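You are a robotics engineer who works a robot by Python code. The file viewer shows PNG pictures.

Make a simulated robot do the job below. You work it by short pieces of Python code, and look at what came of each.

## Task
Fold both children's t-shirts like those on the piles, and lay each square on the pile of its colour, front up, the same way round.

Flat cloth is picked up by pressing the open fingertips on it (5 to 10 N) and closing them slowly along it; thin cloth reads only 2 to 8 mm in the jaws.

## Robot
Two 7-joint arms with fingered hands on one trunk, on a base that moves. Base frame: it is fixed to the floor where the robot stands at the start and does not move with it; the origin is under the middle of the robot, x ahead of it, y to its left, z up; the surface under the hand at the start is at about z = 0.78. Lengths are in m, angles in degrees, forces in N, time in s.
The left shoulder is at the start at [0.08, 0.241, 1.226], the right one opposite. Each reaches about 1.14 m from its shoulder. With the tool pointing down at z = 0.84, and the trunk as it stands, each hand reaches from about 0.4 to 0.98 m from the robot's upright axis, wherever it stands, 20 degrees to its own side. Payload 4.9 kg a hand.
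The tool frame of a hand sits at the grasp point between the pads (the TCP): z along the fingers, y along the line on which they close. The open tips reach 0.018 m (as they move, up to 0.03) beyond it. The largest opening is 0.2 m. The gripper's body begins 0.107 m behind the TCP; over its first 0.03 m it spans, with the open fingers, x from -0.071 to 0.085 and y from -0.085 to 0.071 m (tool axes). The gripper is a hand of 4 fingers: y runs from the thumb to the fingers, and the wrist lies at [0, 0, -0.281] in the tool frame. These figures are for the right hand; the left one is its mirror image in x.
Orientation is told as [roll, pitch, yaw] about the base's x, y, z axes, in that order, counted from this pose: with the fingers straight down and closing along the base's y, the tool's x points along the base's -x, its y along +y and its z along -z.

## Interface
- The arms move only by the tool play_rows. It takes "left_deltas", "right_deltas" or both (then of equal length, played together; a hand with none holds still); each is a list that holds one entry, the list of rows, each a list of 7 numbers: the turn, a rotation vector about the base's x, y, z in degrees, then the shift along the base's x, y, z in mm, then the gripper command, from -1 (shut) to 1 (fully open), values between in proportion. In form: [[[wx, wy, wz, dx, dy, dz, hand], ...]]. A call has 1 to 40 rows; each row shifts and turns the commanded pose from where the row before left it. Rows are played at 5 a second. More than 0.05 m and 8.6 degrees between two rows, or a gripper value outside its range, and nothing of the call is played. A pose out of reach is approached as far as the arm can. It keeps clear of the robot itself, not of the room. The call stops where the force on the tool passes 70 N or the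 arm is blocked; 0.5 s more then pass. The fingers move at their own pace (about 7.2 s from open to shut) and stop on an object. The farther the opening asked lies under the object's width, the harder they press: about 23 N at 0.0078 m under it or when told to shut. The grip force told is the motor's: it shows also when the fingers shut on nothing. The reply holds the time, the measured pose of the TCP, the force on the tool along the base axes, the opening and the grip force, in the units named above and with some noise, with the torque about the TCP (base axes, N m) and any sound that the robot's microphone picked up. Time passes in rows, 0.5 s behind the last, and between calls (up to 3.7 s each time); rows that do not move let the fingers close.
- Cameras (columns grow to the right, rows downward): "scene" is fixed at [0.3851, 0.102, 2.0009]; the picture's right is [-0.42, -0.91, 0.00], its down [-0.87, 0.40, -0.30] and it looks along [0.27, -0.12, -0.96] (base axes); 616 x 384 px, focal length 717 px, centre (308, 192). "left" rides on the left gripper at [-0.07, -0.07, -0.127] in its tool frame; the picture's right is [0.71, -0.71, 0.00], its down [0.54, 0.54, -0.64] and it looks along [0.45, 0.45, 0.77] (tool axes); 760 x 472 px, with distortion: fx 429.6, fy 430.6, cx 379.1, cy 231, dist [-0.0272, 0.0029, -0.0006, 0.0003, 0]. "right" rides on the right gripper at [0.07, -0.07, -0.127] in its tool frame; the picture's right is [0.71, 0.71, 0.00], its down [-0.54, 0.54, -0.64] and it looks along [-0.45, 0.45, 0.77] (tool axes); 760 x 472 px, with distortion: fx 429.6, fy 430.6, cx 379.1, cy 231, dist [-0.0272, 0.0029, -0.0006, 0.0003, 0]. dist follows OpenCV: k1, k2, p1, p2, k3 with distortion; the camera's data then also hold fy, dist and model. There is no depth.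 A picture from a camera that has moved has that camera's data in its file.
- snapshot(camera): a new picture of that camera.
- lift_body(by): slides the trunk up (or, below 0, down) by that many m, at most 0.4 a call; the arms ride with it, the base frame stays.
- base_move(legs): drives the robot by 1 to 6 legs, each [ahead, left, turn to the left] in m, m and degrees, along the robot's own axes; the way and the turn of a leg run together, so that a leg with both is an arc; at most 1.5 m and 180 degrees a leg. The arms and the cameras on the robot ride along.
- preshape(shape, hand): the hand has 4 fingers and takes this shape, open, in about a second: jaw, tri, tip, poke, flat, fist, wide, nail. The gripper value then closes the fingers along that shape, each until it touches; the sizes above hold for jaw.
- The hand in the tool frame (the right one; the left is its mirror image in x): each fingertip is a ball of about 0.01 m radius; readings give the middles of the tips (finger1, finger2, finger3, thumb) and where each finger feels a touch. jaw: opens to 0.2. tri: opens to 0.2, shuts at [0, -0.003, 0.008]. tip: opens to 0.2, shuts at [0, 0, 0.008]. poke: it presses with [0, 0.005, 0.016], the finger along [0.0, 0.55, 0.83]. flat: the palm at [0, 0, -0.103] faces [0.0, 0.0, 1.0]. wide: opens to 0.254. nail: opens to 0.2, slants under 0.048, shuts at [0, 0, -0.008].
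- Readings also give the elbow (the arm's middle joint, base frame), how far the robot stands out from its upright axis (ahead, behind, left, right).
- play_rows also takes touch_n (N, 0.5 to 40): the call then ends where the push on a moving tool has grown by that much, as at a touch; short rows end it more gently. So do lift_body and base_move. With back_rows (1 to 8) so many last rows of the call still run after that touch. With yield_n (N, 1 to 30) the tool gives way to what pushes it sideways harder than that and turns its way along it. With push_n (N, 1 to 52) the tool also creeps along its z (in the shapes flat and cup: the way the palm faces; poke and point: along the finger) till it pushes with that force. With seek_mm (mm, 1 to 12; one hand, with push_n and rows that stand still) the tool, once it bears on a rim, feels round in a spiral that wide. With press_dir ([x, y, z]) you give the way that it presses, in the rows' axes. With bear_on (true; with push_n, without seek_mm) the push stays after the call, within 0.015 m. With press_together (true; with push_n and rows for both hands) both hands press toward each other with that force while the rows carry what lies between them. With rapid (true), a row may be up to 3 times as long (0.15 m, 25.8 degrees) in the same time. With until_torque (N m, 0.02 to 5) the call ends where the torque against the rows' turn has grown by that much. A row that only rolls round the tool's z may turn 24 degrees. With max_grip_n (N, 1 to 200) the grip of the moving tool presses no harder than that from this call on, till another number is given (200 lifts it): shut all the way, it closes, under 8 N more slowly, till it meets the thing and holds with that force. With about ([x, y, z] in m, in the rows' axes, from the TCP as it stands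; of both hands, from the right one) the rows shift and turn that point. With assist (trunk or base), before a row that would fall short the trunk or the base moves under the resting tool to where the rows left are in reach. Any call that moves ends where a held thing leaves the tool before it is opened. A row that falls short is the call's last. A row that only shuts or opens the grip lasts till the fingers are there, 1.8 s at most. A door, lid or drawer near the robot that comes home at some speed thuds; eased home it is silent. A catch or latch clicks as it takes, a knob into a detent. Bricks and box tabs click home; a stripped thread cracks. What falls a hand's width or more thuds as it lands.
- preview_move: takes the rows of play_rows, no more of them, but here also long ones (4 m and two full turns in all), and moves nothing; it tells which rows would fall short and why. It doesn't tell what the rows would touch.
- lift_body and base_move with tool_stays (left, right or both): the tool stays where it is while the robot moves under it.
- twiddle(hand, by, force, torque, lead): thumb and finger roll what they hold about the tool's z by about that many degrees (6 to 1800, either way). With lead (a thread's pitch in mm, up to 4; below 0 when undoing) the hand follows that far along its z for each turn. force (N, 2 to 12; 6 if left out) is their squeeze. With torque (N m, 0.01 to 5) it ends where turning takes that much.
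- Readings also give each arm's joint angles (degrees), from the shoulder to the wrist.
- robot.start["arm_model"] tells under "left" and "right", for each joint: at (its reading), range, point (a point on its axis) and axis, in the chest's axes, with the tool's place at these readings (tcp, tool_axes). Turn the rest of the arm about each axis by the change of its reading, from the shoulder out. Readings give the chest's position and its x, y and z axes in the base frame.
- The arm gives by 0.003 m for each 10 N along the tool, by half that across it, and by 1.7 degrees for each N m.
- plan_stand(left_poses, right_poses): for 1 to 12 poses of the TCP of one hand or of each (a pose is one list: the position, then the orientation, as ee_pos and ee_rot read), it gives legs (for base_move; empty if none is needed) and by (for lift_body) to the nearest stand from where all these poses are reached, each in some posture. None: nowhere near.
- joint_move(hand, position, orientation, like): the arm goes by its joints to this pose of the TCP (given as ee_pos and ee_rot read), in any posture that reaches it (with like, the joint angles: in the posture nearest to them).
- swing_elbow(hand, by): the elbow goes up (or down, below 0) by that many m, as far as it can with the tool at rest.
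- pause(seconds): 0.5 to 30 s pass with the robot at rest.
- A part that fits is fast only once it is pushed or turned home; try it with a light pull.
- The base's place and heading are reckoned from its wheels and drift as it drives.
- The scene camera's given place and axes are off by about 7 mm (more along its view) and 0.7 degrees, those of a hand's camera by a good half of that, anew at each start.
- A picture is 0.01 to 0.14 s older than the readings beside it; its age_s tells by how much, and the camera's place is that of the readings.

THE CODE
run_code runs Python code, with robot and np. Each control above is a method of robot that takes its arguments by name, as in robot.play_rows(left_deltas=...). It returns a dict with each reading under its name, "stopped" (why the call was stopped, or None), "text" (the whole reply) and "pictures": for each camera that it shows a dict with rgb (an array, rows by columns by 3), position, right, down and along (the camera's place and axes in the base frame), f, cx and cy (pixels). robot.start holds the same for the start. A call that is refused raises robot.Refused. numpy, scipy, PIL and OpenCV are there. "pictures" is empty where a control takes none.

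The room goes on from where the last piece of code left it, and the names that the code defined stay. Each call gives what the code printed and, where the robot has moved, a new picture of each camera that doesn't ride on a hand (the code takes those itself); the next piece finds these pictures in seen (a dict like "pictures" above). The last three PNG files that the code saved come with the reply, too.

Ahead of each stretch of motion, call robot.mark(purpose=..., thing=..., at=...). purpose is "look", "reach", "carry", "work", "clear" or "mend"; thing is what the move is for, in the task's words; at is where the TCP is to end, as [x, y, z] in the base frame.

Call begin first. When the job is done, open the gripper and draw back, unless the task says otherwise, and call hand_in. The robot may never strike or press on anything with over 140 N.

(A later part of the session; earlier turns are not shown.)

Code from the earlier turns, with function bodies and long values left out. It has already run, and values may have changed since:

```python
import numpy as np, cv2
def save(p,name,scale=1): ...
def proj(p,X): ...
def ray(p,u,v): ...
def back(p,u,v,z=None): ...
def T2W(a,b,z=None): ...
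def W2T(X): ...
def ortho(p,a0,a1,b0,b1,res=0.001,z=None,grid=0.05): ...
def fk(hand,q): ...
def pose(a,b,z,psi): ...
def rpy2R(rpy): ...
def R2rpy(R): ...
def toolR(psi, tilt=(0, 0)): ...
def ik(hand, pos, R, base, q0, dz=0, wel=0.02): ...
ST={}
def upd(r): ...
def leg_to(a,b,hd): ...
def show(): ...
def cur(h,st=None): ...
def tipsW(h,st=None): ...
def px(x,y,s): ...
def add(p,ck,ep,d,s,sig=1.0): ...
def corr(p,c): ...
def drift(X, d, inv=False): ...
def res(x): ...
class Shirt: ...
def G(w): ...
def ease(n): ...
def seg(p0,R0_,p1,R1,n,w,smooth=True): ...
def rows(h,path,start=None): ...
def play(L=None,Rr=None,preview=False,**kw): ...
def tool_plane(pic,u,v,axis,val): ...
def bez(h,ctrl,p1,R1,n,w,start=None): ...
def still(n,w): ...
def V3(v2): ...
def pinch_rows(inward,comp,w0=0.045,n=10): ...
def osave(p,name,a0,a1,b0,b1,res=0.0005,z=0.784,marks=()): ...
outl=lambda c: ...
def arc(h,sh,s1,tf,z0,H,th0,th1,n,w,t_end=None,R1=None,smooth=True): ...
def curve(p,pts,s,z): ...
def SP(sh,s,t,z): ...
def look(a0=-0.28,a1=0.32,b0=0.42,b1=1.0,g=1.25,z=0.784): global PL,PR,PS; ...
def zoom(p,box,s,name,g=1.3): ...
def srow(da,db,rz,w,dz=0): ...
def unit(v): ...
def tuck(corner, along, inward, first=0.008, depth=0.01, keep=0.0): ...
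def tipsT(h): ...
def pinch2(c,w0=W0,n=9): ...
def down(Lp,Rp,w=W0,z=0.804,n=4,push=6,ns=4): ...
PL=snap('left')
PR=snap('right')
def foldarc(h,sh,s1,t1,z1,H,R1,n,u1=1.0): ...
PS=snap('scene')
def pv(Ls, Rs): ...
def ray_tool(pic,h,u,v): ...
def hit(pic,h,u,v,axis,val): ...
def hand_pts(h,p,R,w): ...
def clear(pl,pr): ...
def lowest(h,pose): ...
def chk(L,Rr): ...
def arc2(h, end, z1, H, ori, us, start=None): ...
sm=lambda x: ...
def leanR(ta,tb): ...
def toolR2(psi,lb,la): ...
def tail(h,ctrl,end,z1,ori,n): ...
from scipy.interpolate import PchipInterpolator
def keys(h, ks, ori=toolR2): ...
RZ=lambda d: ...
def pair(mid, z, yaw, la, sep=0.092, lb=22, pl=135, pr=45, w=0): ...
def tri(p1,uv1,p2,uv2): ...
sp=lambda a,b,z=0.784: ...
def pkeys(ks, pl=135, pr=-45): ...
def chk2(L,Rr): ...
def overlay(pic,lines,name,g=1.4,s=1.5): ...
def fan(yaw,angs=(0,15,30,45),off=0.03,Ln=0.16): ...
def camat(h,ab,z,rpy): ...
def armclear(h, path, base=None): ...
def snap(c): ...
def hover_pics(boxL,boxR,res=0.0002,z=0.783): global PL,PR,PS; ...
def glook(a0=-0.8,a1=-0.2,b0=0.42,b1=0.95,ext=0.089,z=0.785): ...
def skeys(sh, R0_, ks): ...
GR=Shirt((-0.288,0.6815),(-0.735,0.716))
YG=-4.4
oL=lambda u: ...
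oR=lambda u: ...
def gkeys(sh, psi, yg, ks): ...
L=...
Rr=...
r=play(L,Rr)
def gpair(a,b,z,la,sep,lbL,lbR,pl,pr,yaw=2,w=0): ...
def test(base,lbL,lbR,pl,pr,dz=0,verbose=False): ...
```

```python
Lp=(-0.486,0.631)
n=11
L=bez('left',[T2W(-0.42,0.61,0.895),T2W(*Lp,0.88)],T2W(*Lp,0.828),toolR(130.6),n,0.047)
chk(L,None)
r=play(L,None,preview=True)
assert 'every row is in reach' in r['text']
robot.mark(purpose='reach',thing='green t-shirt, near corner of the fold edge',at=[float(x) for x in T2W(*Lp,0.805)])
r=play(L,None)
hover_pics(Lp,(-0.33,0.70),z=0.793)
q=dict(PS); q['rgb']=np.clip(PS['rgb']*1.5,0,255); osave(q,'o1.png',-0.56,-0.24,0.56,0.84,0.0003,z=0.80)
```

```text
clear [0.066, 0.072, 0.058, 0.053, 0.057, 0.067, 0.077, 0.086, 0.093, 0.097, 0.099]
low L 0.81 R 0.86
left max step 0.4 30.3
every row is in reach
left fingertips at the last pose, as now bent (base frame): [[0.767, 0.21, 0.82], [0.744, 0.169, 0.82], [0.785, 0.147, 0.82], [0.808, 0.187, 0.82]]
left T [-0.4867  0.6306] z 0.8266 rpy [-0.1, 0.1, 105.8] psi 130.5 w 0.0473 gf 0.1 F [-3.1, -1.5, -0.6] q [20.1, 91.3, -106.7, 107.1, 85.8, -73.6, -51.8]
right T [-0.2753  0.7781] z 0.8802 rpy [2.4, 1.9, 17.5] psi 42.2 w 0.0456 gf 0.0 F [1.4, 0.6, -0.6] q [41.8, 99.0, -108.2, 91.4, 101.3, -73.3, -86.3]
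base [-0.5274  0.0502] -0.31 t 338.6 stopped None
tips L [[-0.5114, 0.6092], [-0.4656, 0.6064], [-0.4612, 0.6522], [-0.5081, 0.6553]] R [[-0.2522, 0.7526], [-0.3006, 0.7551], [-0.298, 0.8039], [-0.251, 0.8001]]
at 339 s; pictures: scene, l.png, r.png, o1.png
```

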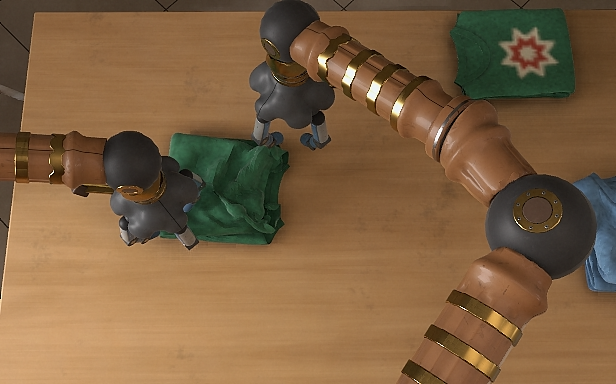

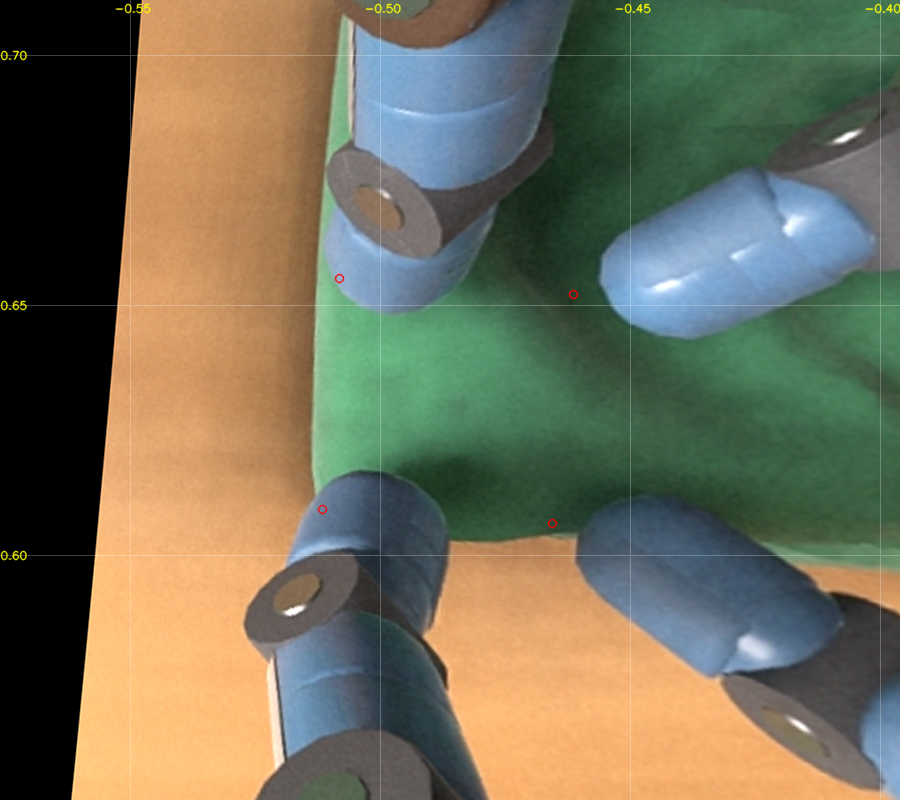

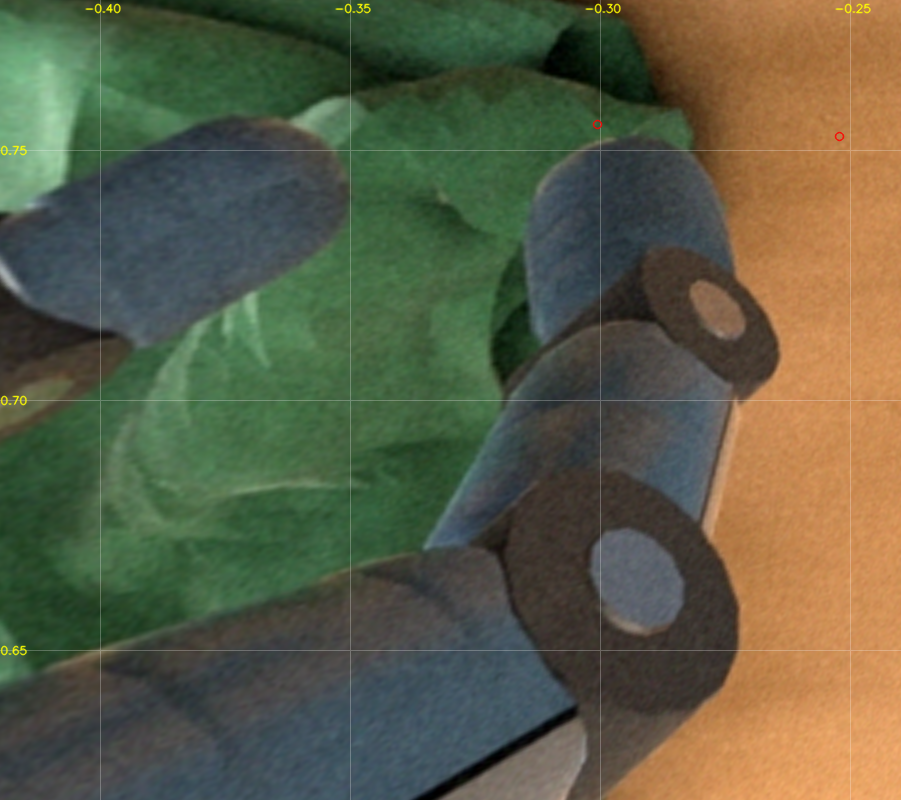

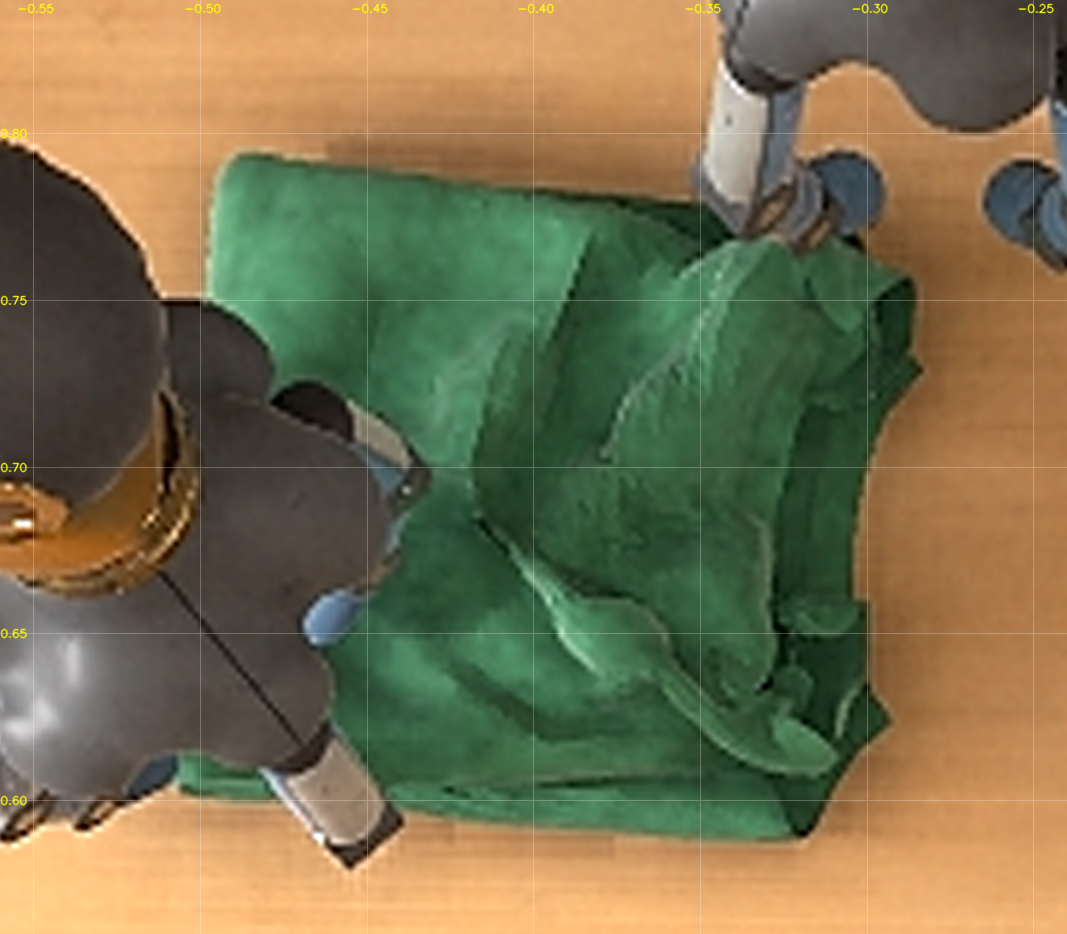

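```python
zoom(PR,(350,100,700,380),3,'r.png',2.2)
zoom(PL,(300,150,760,472),2,'l.png',1.8)
zoom(PS,(150,120,310,260),7,'o1.png',1.7)
```

```text
at 339 s; pictures: r.png, l.png, o1.png
```

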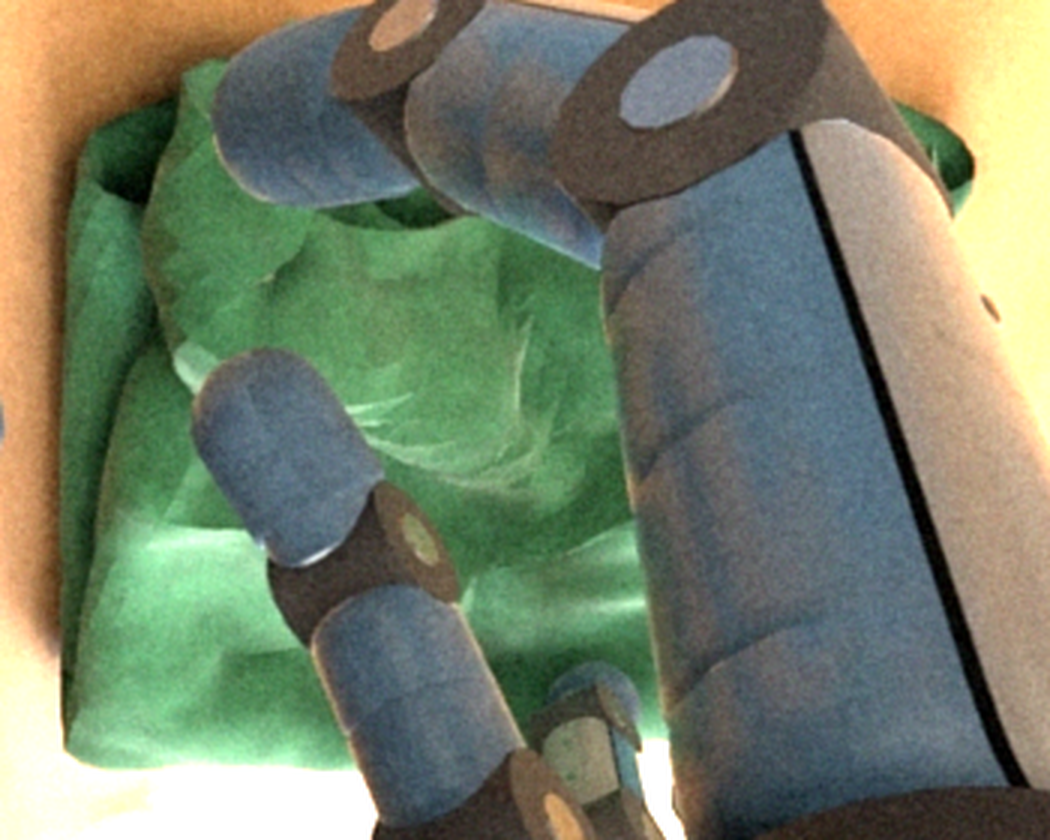

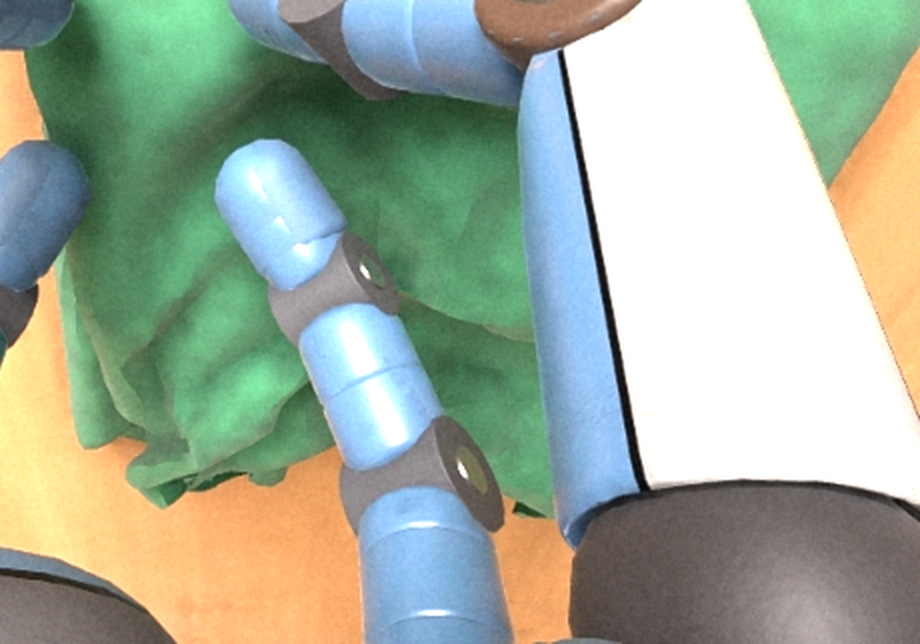

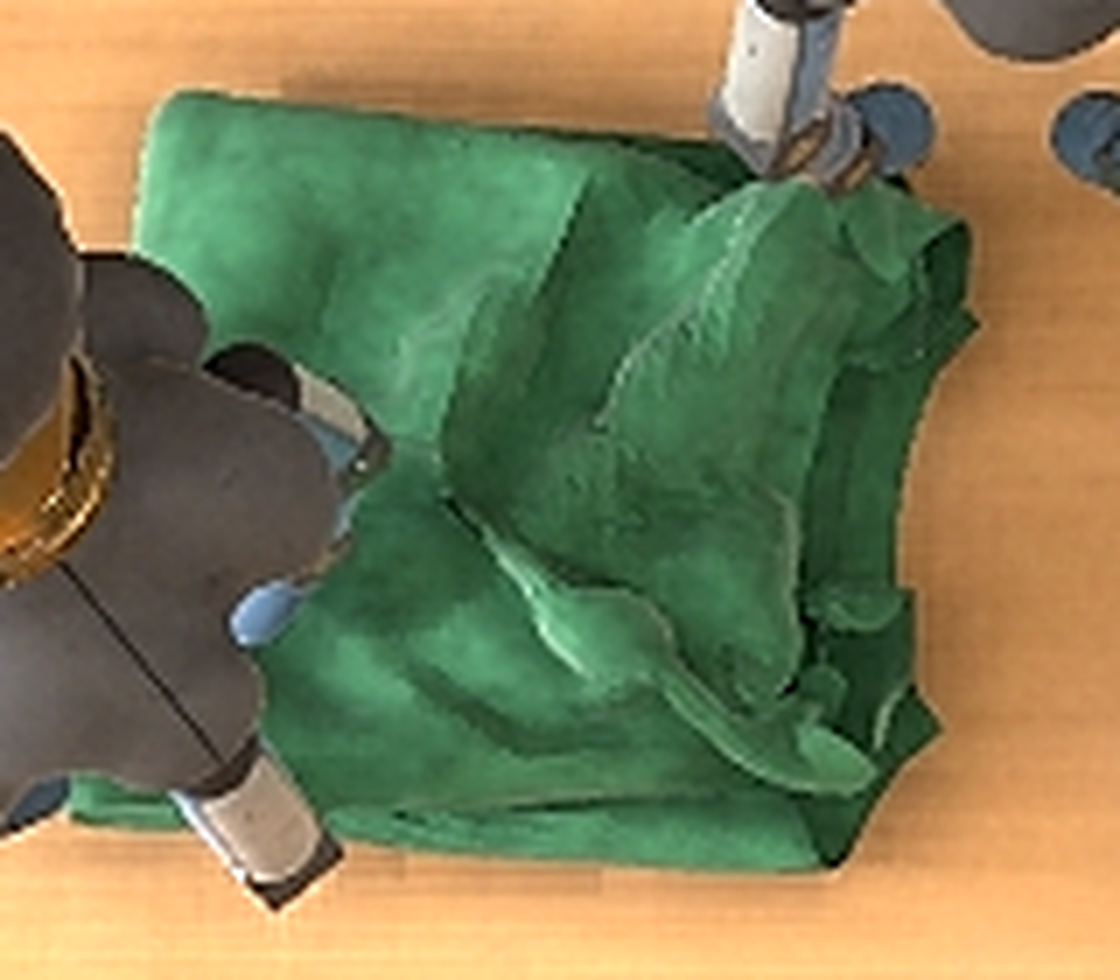

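```python
L=seg(*cur('left'),T2W(-0.4872,0.6290,0.813),cur('left')[1],3,0.048)
Rr=seg(*cur('right'),T2W(-0.283,0.765,0.88),cur('right')[1],3,0.016)
play(L,Rr)
r=upd(robot.play_rows(left_deltas=[still(5,0.048)+pinch2((0.009,0.004),0.048,9)],push_n=8)); show()
print(ST['left_fingertips'])
glook(-0.72,-0.12)
q=dict(PS); q['rgb']=np.clip(PS['rgb']*1.5,0,255); osave(q,'o1.png',-0.56,-0.24,0.56,0.84,0.0003,z=0.80)
```

```text
left T [-0.4865  0.6292] z 0.8139 rpy [-0.1, 0.1, 105.8] psi 130.5 w 0.0479 gf 0.0 F [-0.7, -1.4, 1.3] q [19.9, 90.3, -107.5, 106.8, 84.6, -73.1, -51.6]
right T [-0.2827  0.765 ] z 0.8795 rpy [2.3, 1.9, 17.5] psi 42.2 w 0.0193 gf 3.1 F [0.7, 1.0, -1.6] q [42.4, 99.1, -108.1, 94.1, 100.6, -72.9, -84.1]
base [-0.5274  0.0502] -0.31 t 339.7 stopped None
left T [-0.4785  0.6329] z 0.801 rpy [-0.2, 0.1, 105.8] psi 130.5 w 0.0277 gf 22.9 F [-1.7, 3.3, 8.8] q [18.7, 88.8, -107.9, 104.9, 83.6, -73.0, -51.9]
right T [-0.283   0.7645] z 0.8799 rpy [2.4, 1.9, 17.5] psi 42.2 w 0.016 gf 0.1 F [0.7, 0.6, -1.2] q [42.4, 99.1, -108.1, 94.1, 100.7, -73.0, -84.2]
base [-0.5274  0.0502] -0.31 t 345.8 stopped None
[[-0.0141, -0.0021, 0.003], [-0.001, 0.0141, 0.0032], [0.0127, -0.0006, 0.0021], [0.0005, -0.0175, 0.0037]]
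at 346 s; pictures: scene, l.png, r.png, o1.png
```

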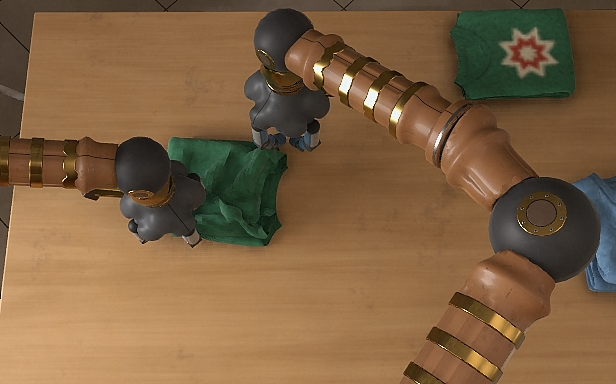

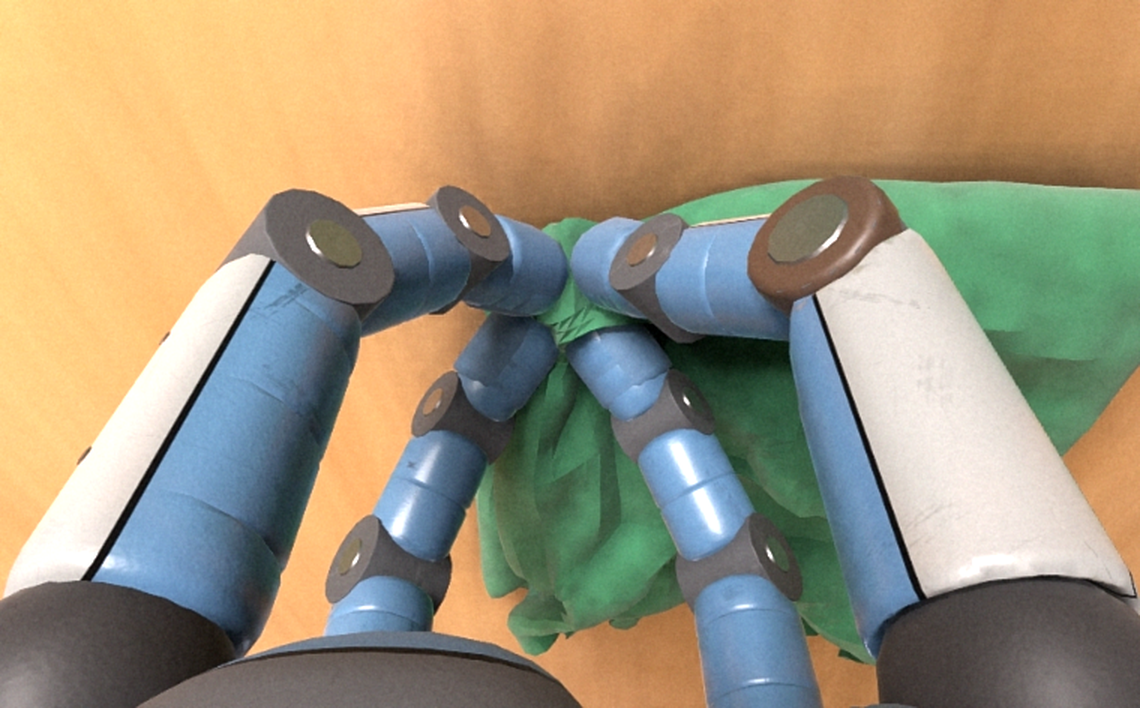

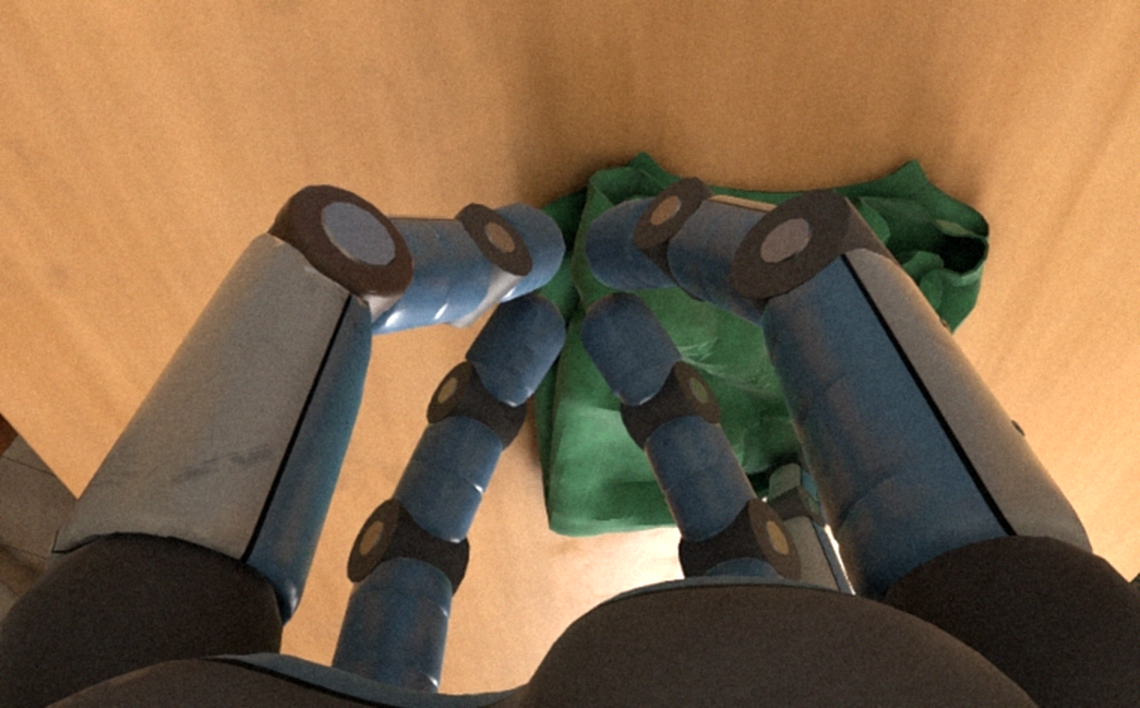

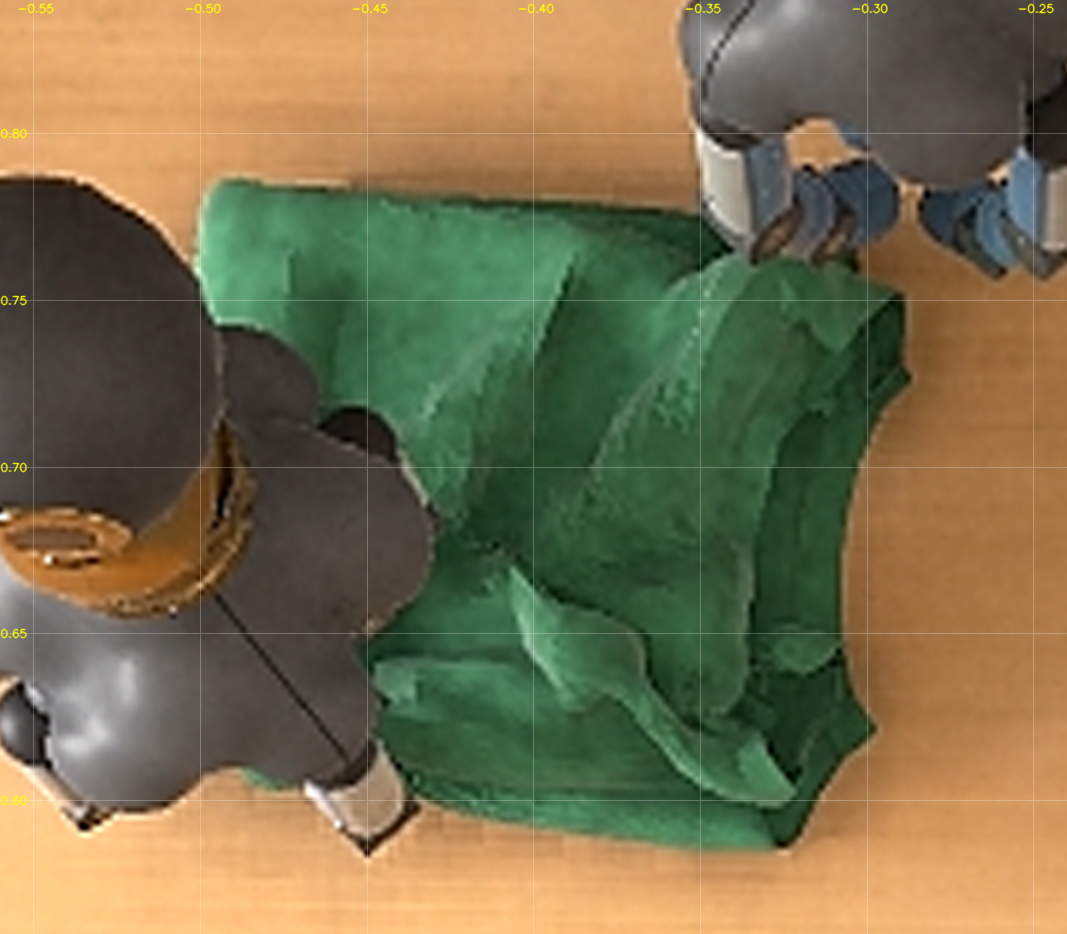

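```python
p0=W2T(cur('left')[0])
L=keys('left',[(0,*p0,0.801,130.5,0,0,0),(3,*p0,0.807,130.5,-10,-7,0),(8,*p0,0.811,130.5,-24,-16,0),(19,*p0,0.811,130.5,-24,-16,0)])
Rr=keys('right',[(0,-0.283,0.7645,0.880,42,3,0,0.016),(4,-0.345,0.695,0.888,42,6,12,0.016),(7,-0.385,0.656,0.865,42,8,22,0.016),(9,-0.388,0.650,0.838,42,8,22,0.016),(12,-0.352,0.645,0.825,42,4,12,0.016),(15,-0.305,0.634,0.815,42,0,0,0.016),(19,-0.30,0.665,0.875,42,0,0,0.030)])
chk2(L,Rr); print([round(lowest('right',x),3) for x in Rr])
r=play(L,Rr,preview=True)
assert 'every row is in reach' in r['text']
assert min(clear((p,R,0.02),(q_,Q,max(w2,0.02))) for (p,R,w),(q_,Q,w2) in zip(L,Rr))>0.008
robot.mark(purpose='work',thing='green t-shirt, smooth the hem',at=[float(x) for x in Rr[14][0]])
r=play(L,Rr)
glook(-0.72,-0.12)
q=dict(PS); q['rgb']=np.clip(PS['rgb']*1.5,0,255); osave(q,'o1.png',-0.56,-0.24,0.56,0.84,0.0003,z=0.80)
```

```text
clear [0.079, 0.067, 0.057, 0.048, 0.038, 0.026, 0.02, 0.019, 0.019, 0.024, 0.034, 0.045, 0.053, 0.062, 0.069, 0.072, 0.078, 0.08, 0.081]
low L 0.784 R 0.797
left max step 4.4 2.4
right max step 5.2 27.0
[np.float64(0.865), np.float64(0.867), np.float64(0.867), np.float64(0.866), np.float64(0.862), np.float64(0.852), np.float64(0.841), np.float64(0.827), np.float64(0.814), np.float64(0.809), np.float64(0.806), np.float64(0.804), np.float64(0.801), np.float64(0.798), np.float64(0.797), np.float64(0.802), np.float64(0.814), np.float64(0.833), np.float64(0.857)]
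every row is in reach
left fingertips at the last pose, as now bent (base frame): [[0.773, 0.181, 0.8], [0.762, 0.164, 0.804], [0.78, 0.158, 0.812], [0.791, 0.174, 0.807]]
right fingertips at the last pose, as now bent (base frame): [[0.713, -0.011, 0.867], [0.725, 0.011, 0.867], [0.746, 0.0, 0.867], [0.735, -0.022, 0.867]]
left T [-0.4777  0.6329] z 0.8086 rpy [-7.3, 27.7, 107.4] psi 132.1 w 0.0249 gf 22.8 F [-1.8, -1.0, -0.3] q [29.1, 85.3, -112.4, 124.8, 43.7, -65.4, -26.8]
right T [-0.3     0.6657] z 0.8753 rpy [-0.1, -0.1, 17.2] psi 41.9 w 0.0294 gf 0.2 F [2.1, 0.6, -1.6] q [48.4, 102.9, -109.6, 114.6, 93.7, -66.8, -68.8]
base [-0.5274  0.0502] -0.31 t 350.4 stopped None
at 350 s; pictures: scene, l.png, r.png, o1.png
```

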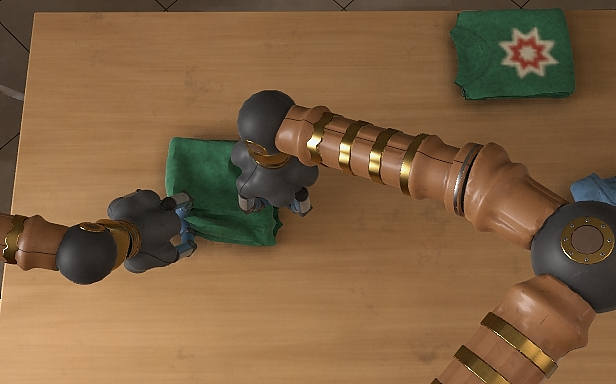

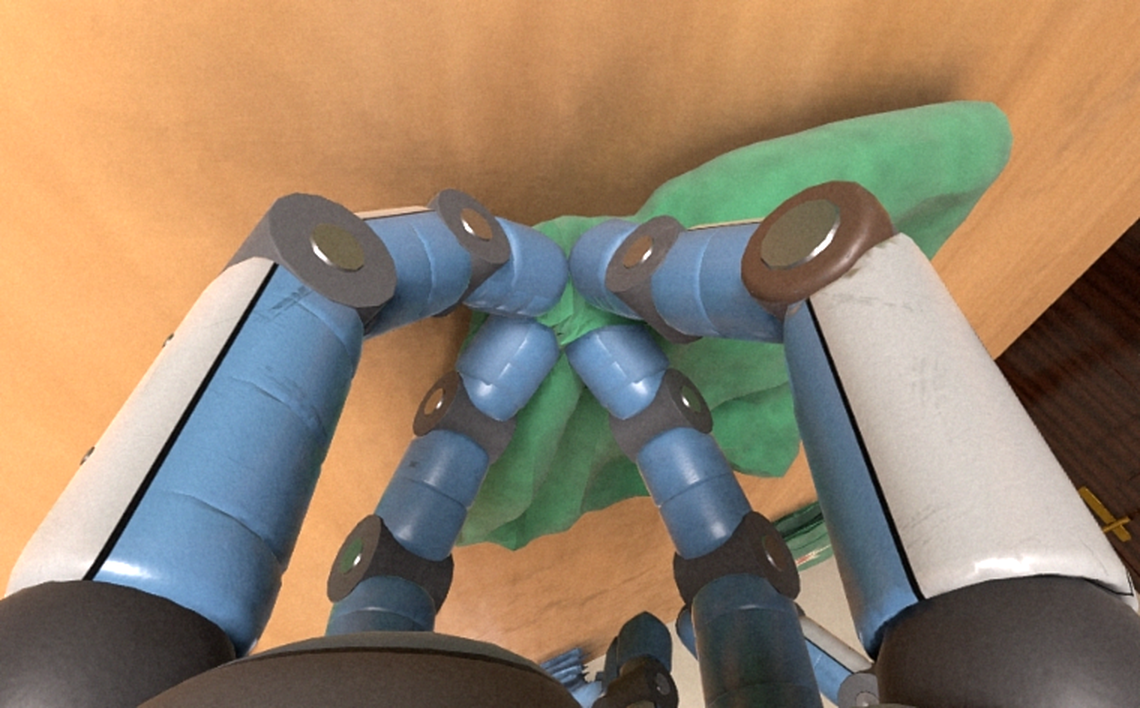

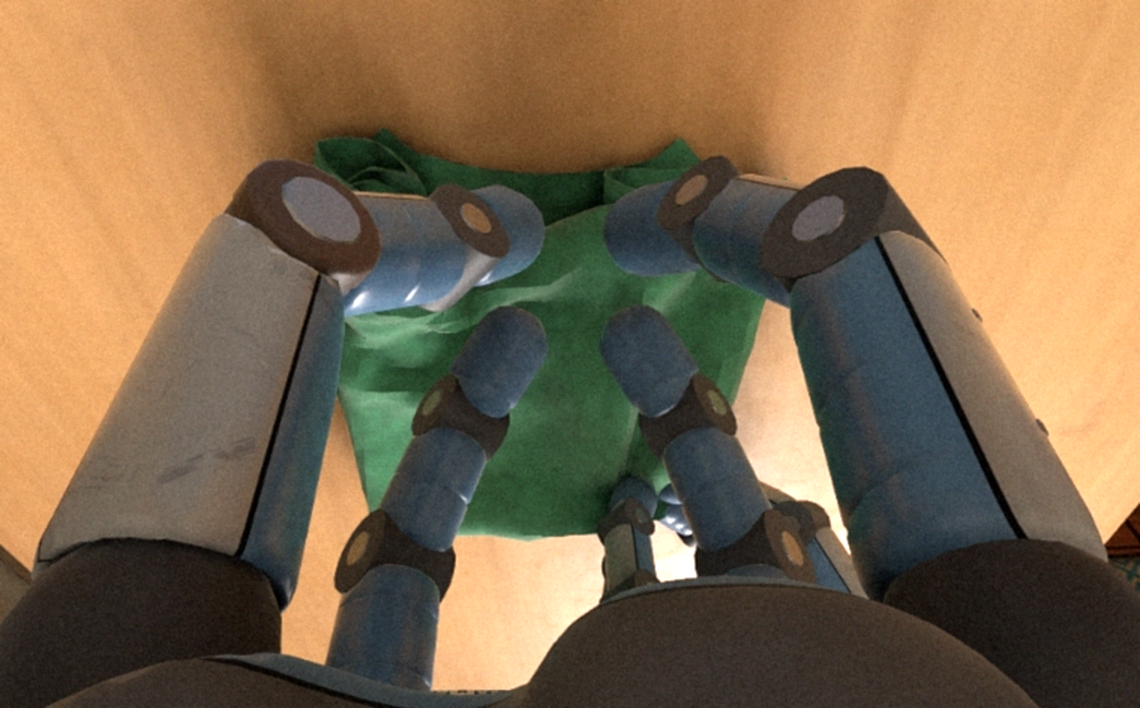

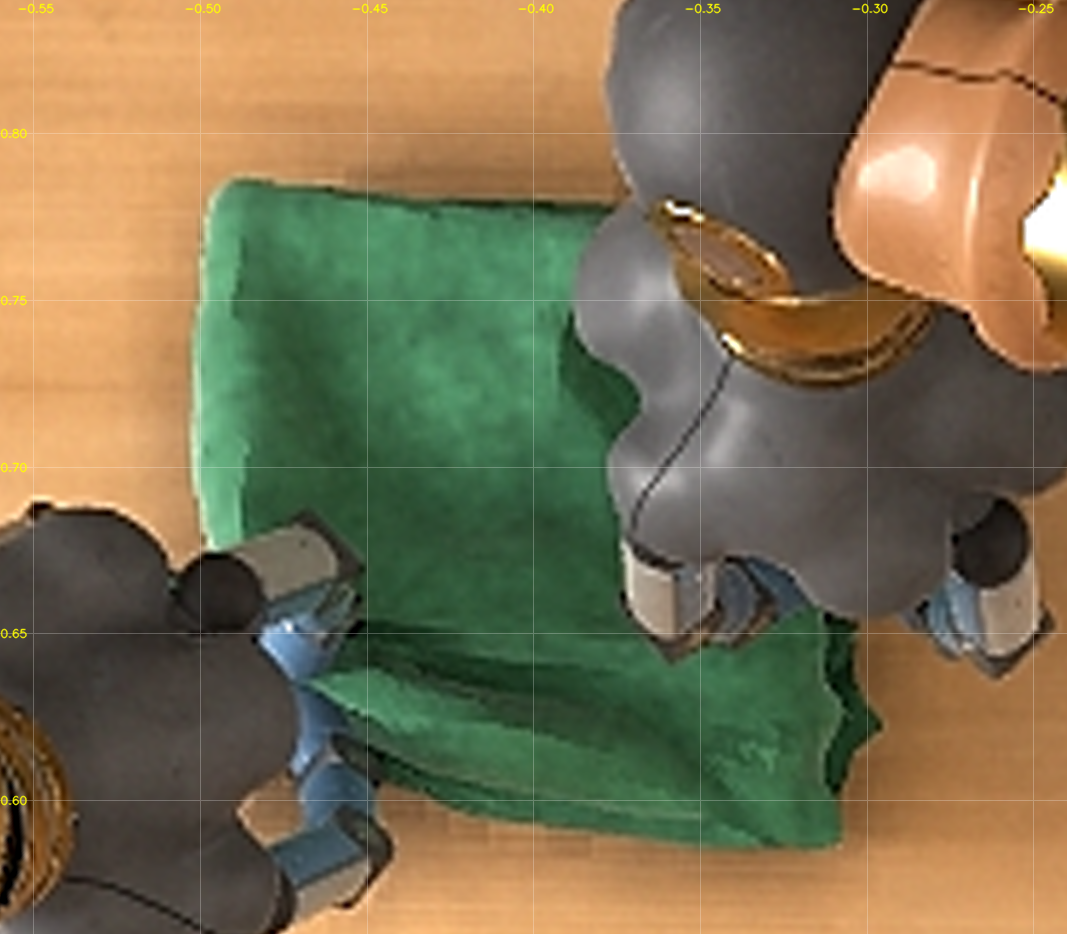

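```python
Rp=(-0.473,0.761)
n=11
Rr=bez('right',[T2W(-0.38,0.75,0.89),T2W(-0.465,0.765,0.88)],T2W(*Rp,0.828),toolR(41),n,0.047)
L=seg(*cur('left'),T2W(*p0,0.810),toolR2(130.5,-26,-4),n,0)
chk2(L,Rr)
r=play(L,Rr,preview=True)
assert 'every row is in reach' in r['text']
robot.mark(purpose='reach',thing='green t-shirt, far corner of the fold edge',at=[float(x) for x in T2W(*Rp,0.805)])
r=play(L,Rr)
hover_pics((-0.48,0.66),Rp,z=0.794)
q=dict(PS); q['rgb']=np.clip(PS['rgb']*1.5,0,255); osave(q,'o1.png',-0.56,-0.24,0.56,0.84,0.0003,z=0.795)
```

```text
clear [0.063, 0.045, 0.031, 0.026, 0.031, 0.042, 0.046, 0.04, 0.035, 0.031, 0.029]
low L 0.782 R 0.81
left max step 1.4 0.2
right max step 0.1 28.5
every row is in reach
left fingertips at the last pose, as now bent (base frame): [[0.774, 0.182, 0.804], [0.763, 0.166, 0.802], [0.779, 0.158, 0.811], [0.791, 0.174, 0.811]]
right fingertips at the last pose, as now bent (base frame): [[0.866, 0.105, 0.82], [0.882, 0.135, 0.819], [0.912, 0.119, 0.819], [0.896, 0.088, 0.819]]
left T [-0.479   0.6328] z 0.8097 rpy [-17.7, 19.6, 103.6] psi 128.3 w 0.0249 gf 23.5 F [-1.3, -0.1, -0.4] q [20.2, 88.7, -112.8, 122.2, 49.1, -76.5, -26.3]
right T [-0.4741  0.7615] z 0.8278 rpy [-0.1, 0.2, 16.2] psi 40.9 w 0.0468 gf 0.1 F [3.3, 1.2, -0.4] q [23.2, 95.4, -111.1, 90.4, 95.2, -69.1, -65.7]
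base [-0.5274  0.0502] -0.31 t 353.0 stopped None
tips L [[-0.489, 0.6272], [-0.4699, 0.6248], [-0.4706, 0.6427], [-0.4895, 0.6458]] R [[-0.4523, 0.7365], [-0.4983, 0.7389], [-0.4958, 0.7868], [-0.4487, 0.7825]]
at 353 s; pictures: scene, l.png, r.png, o1.png
```

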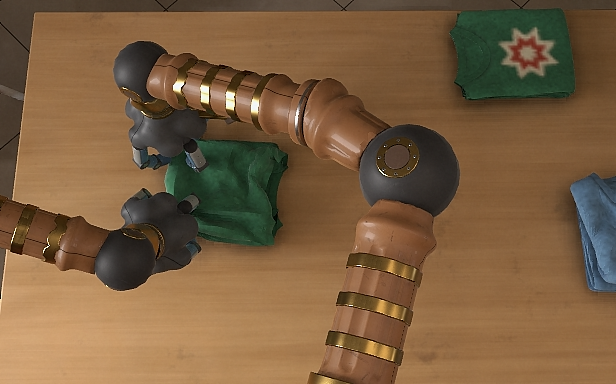

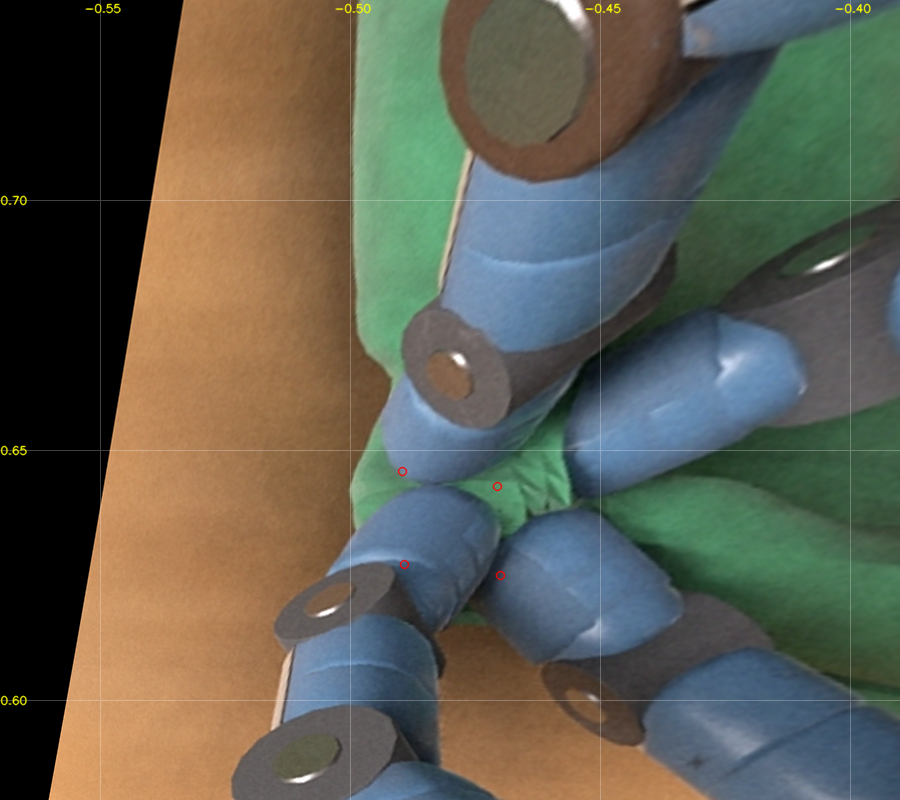

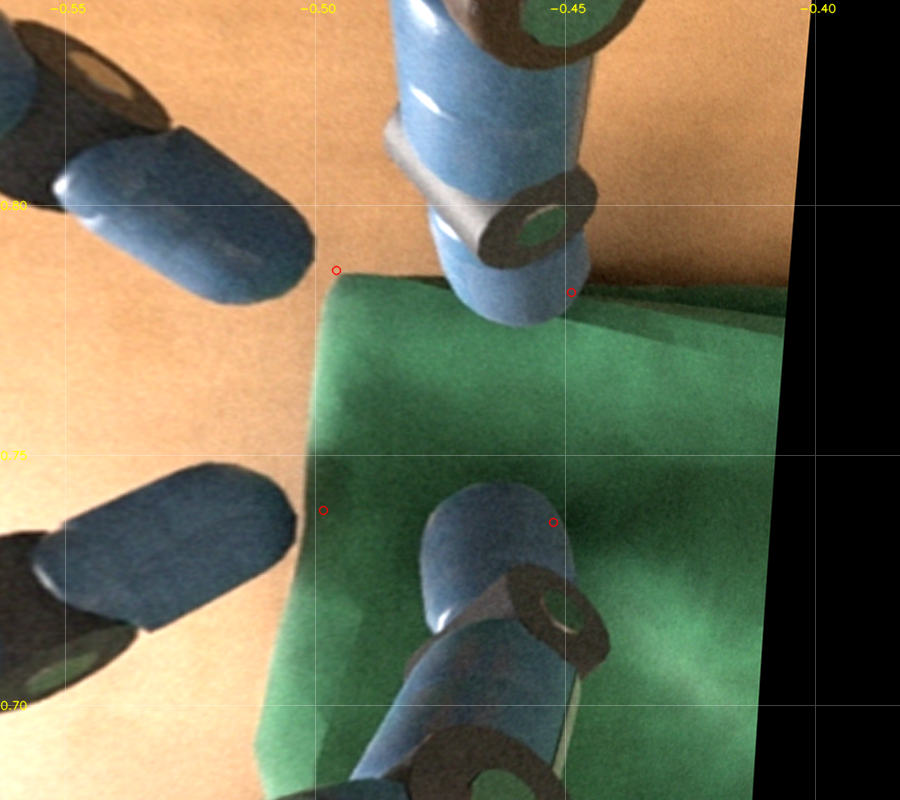

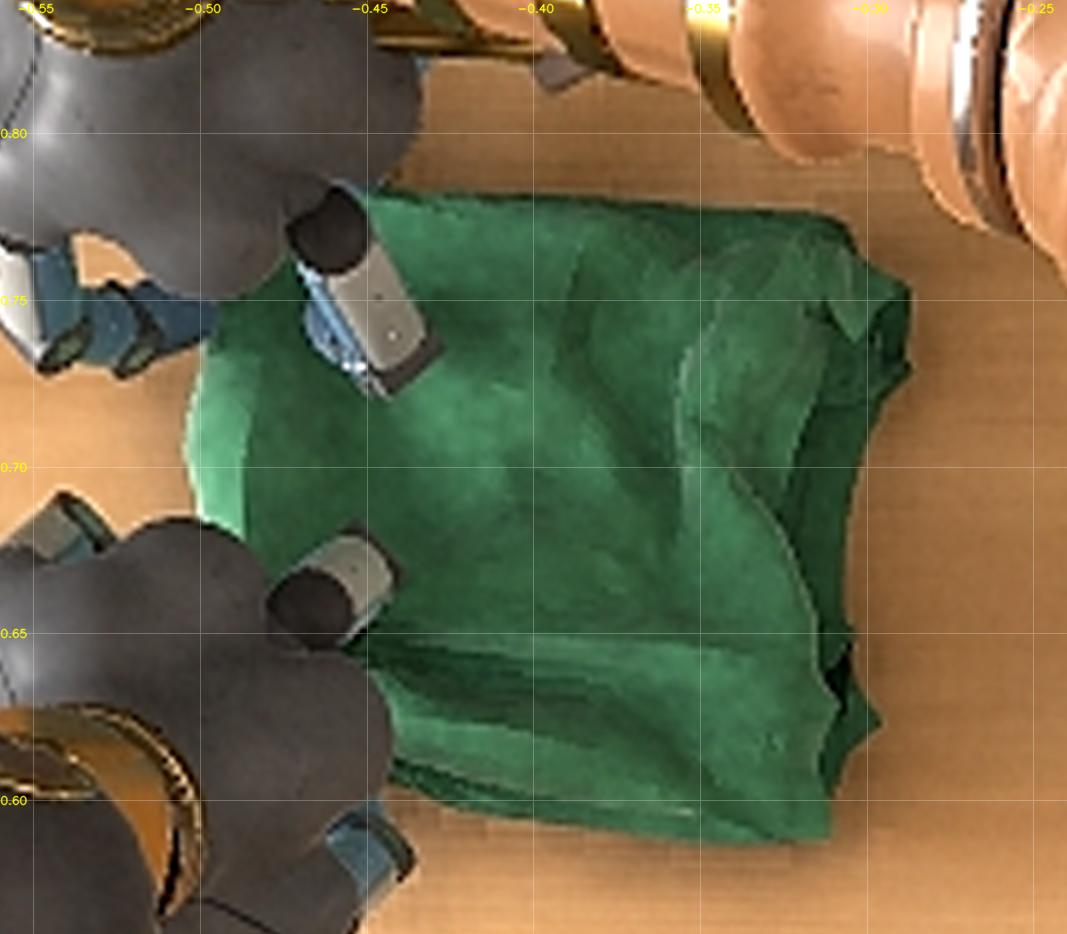

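```python
down(None,(-0.4735,0.7603),w=0.048,z=0.812,n=2)
r=upd(robot.play_rows(right_deltas=[still(5,0.048)+pinch2((0.009,-0.004),0.048,9)],push_n=8)); show()
print(ST['right_fingertips'])
glook(-0.72,-0.12)
```

```text
left T [-0.4789  0.6327] z 0.8098 rpy [-17.7, 19.6, 103.6] psi 128.3 w 0.0249 gf 23.0 F [-1.1, -0.1, -0.4] q [20.2, 88.7, -112.8, 122.2, 49.1, -76.5, -26.4]
right T [-0.4723  0.7594] z 0.8121 rpy [-0.1, 0.1, 16.2] psi 40.9 w 0.0479 gf 0.0 F [1.2, 1.6, 1.0] q [23.2, 94.0, -111.7, 90.3, 93.8, -68.4, -65.5]
base [-0.5274  0.0502] -0.31 t 354.5 stopped None
left T [-0.4792  0.6328] z 0.8097 rpy [-17.7, 19.6, 103.6] psi 128.3 w 0.0249 gf 22.7 F [-0.1, -0.7, -0.4] q [20.2, 88.6, -112.8, 122.1, 49.1, -76.4, -26.4]
right T [-0.4649  0.7554] z 0.7995 rpy [0.0, 0.0, 16.2] psi 40.9 w 0.0311 gf 23.1 F [4.3, 3.8, 8.9] q [24.2, 92.9, -112.1, 90.9, 92.4, -67.8, -65.4]
base [-0.5274  0.0502] -0.31 t 359.8 stopped None
[[0.0141, -0.0003, 0.0021], [-0.0019, 0.0156, 0.0026], [-0.0143, 0.0001, 0.0034], [-0.0001, -0.0176, 0.0032]]
at 360 s; pictures: scene, l.png, r.png, o1.png
```

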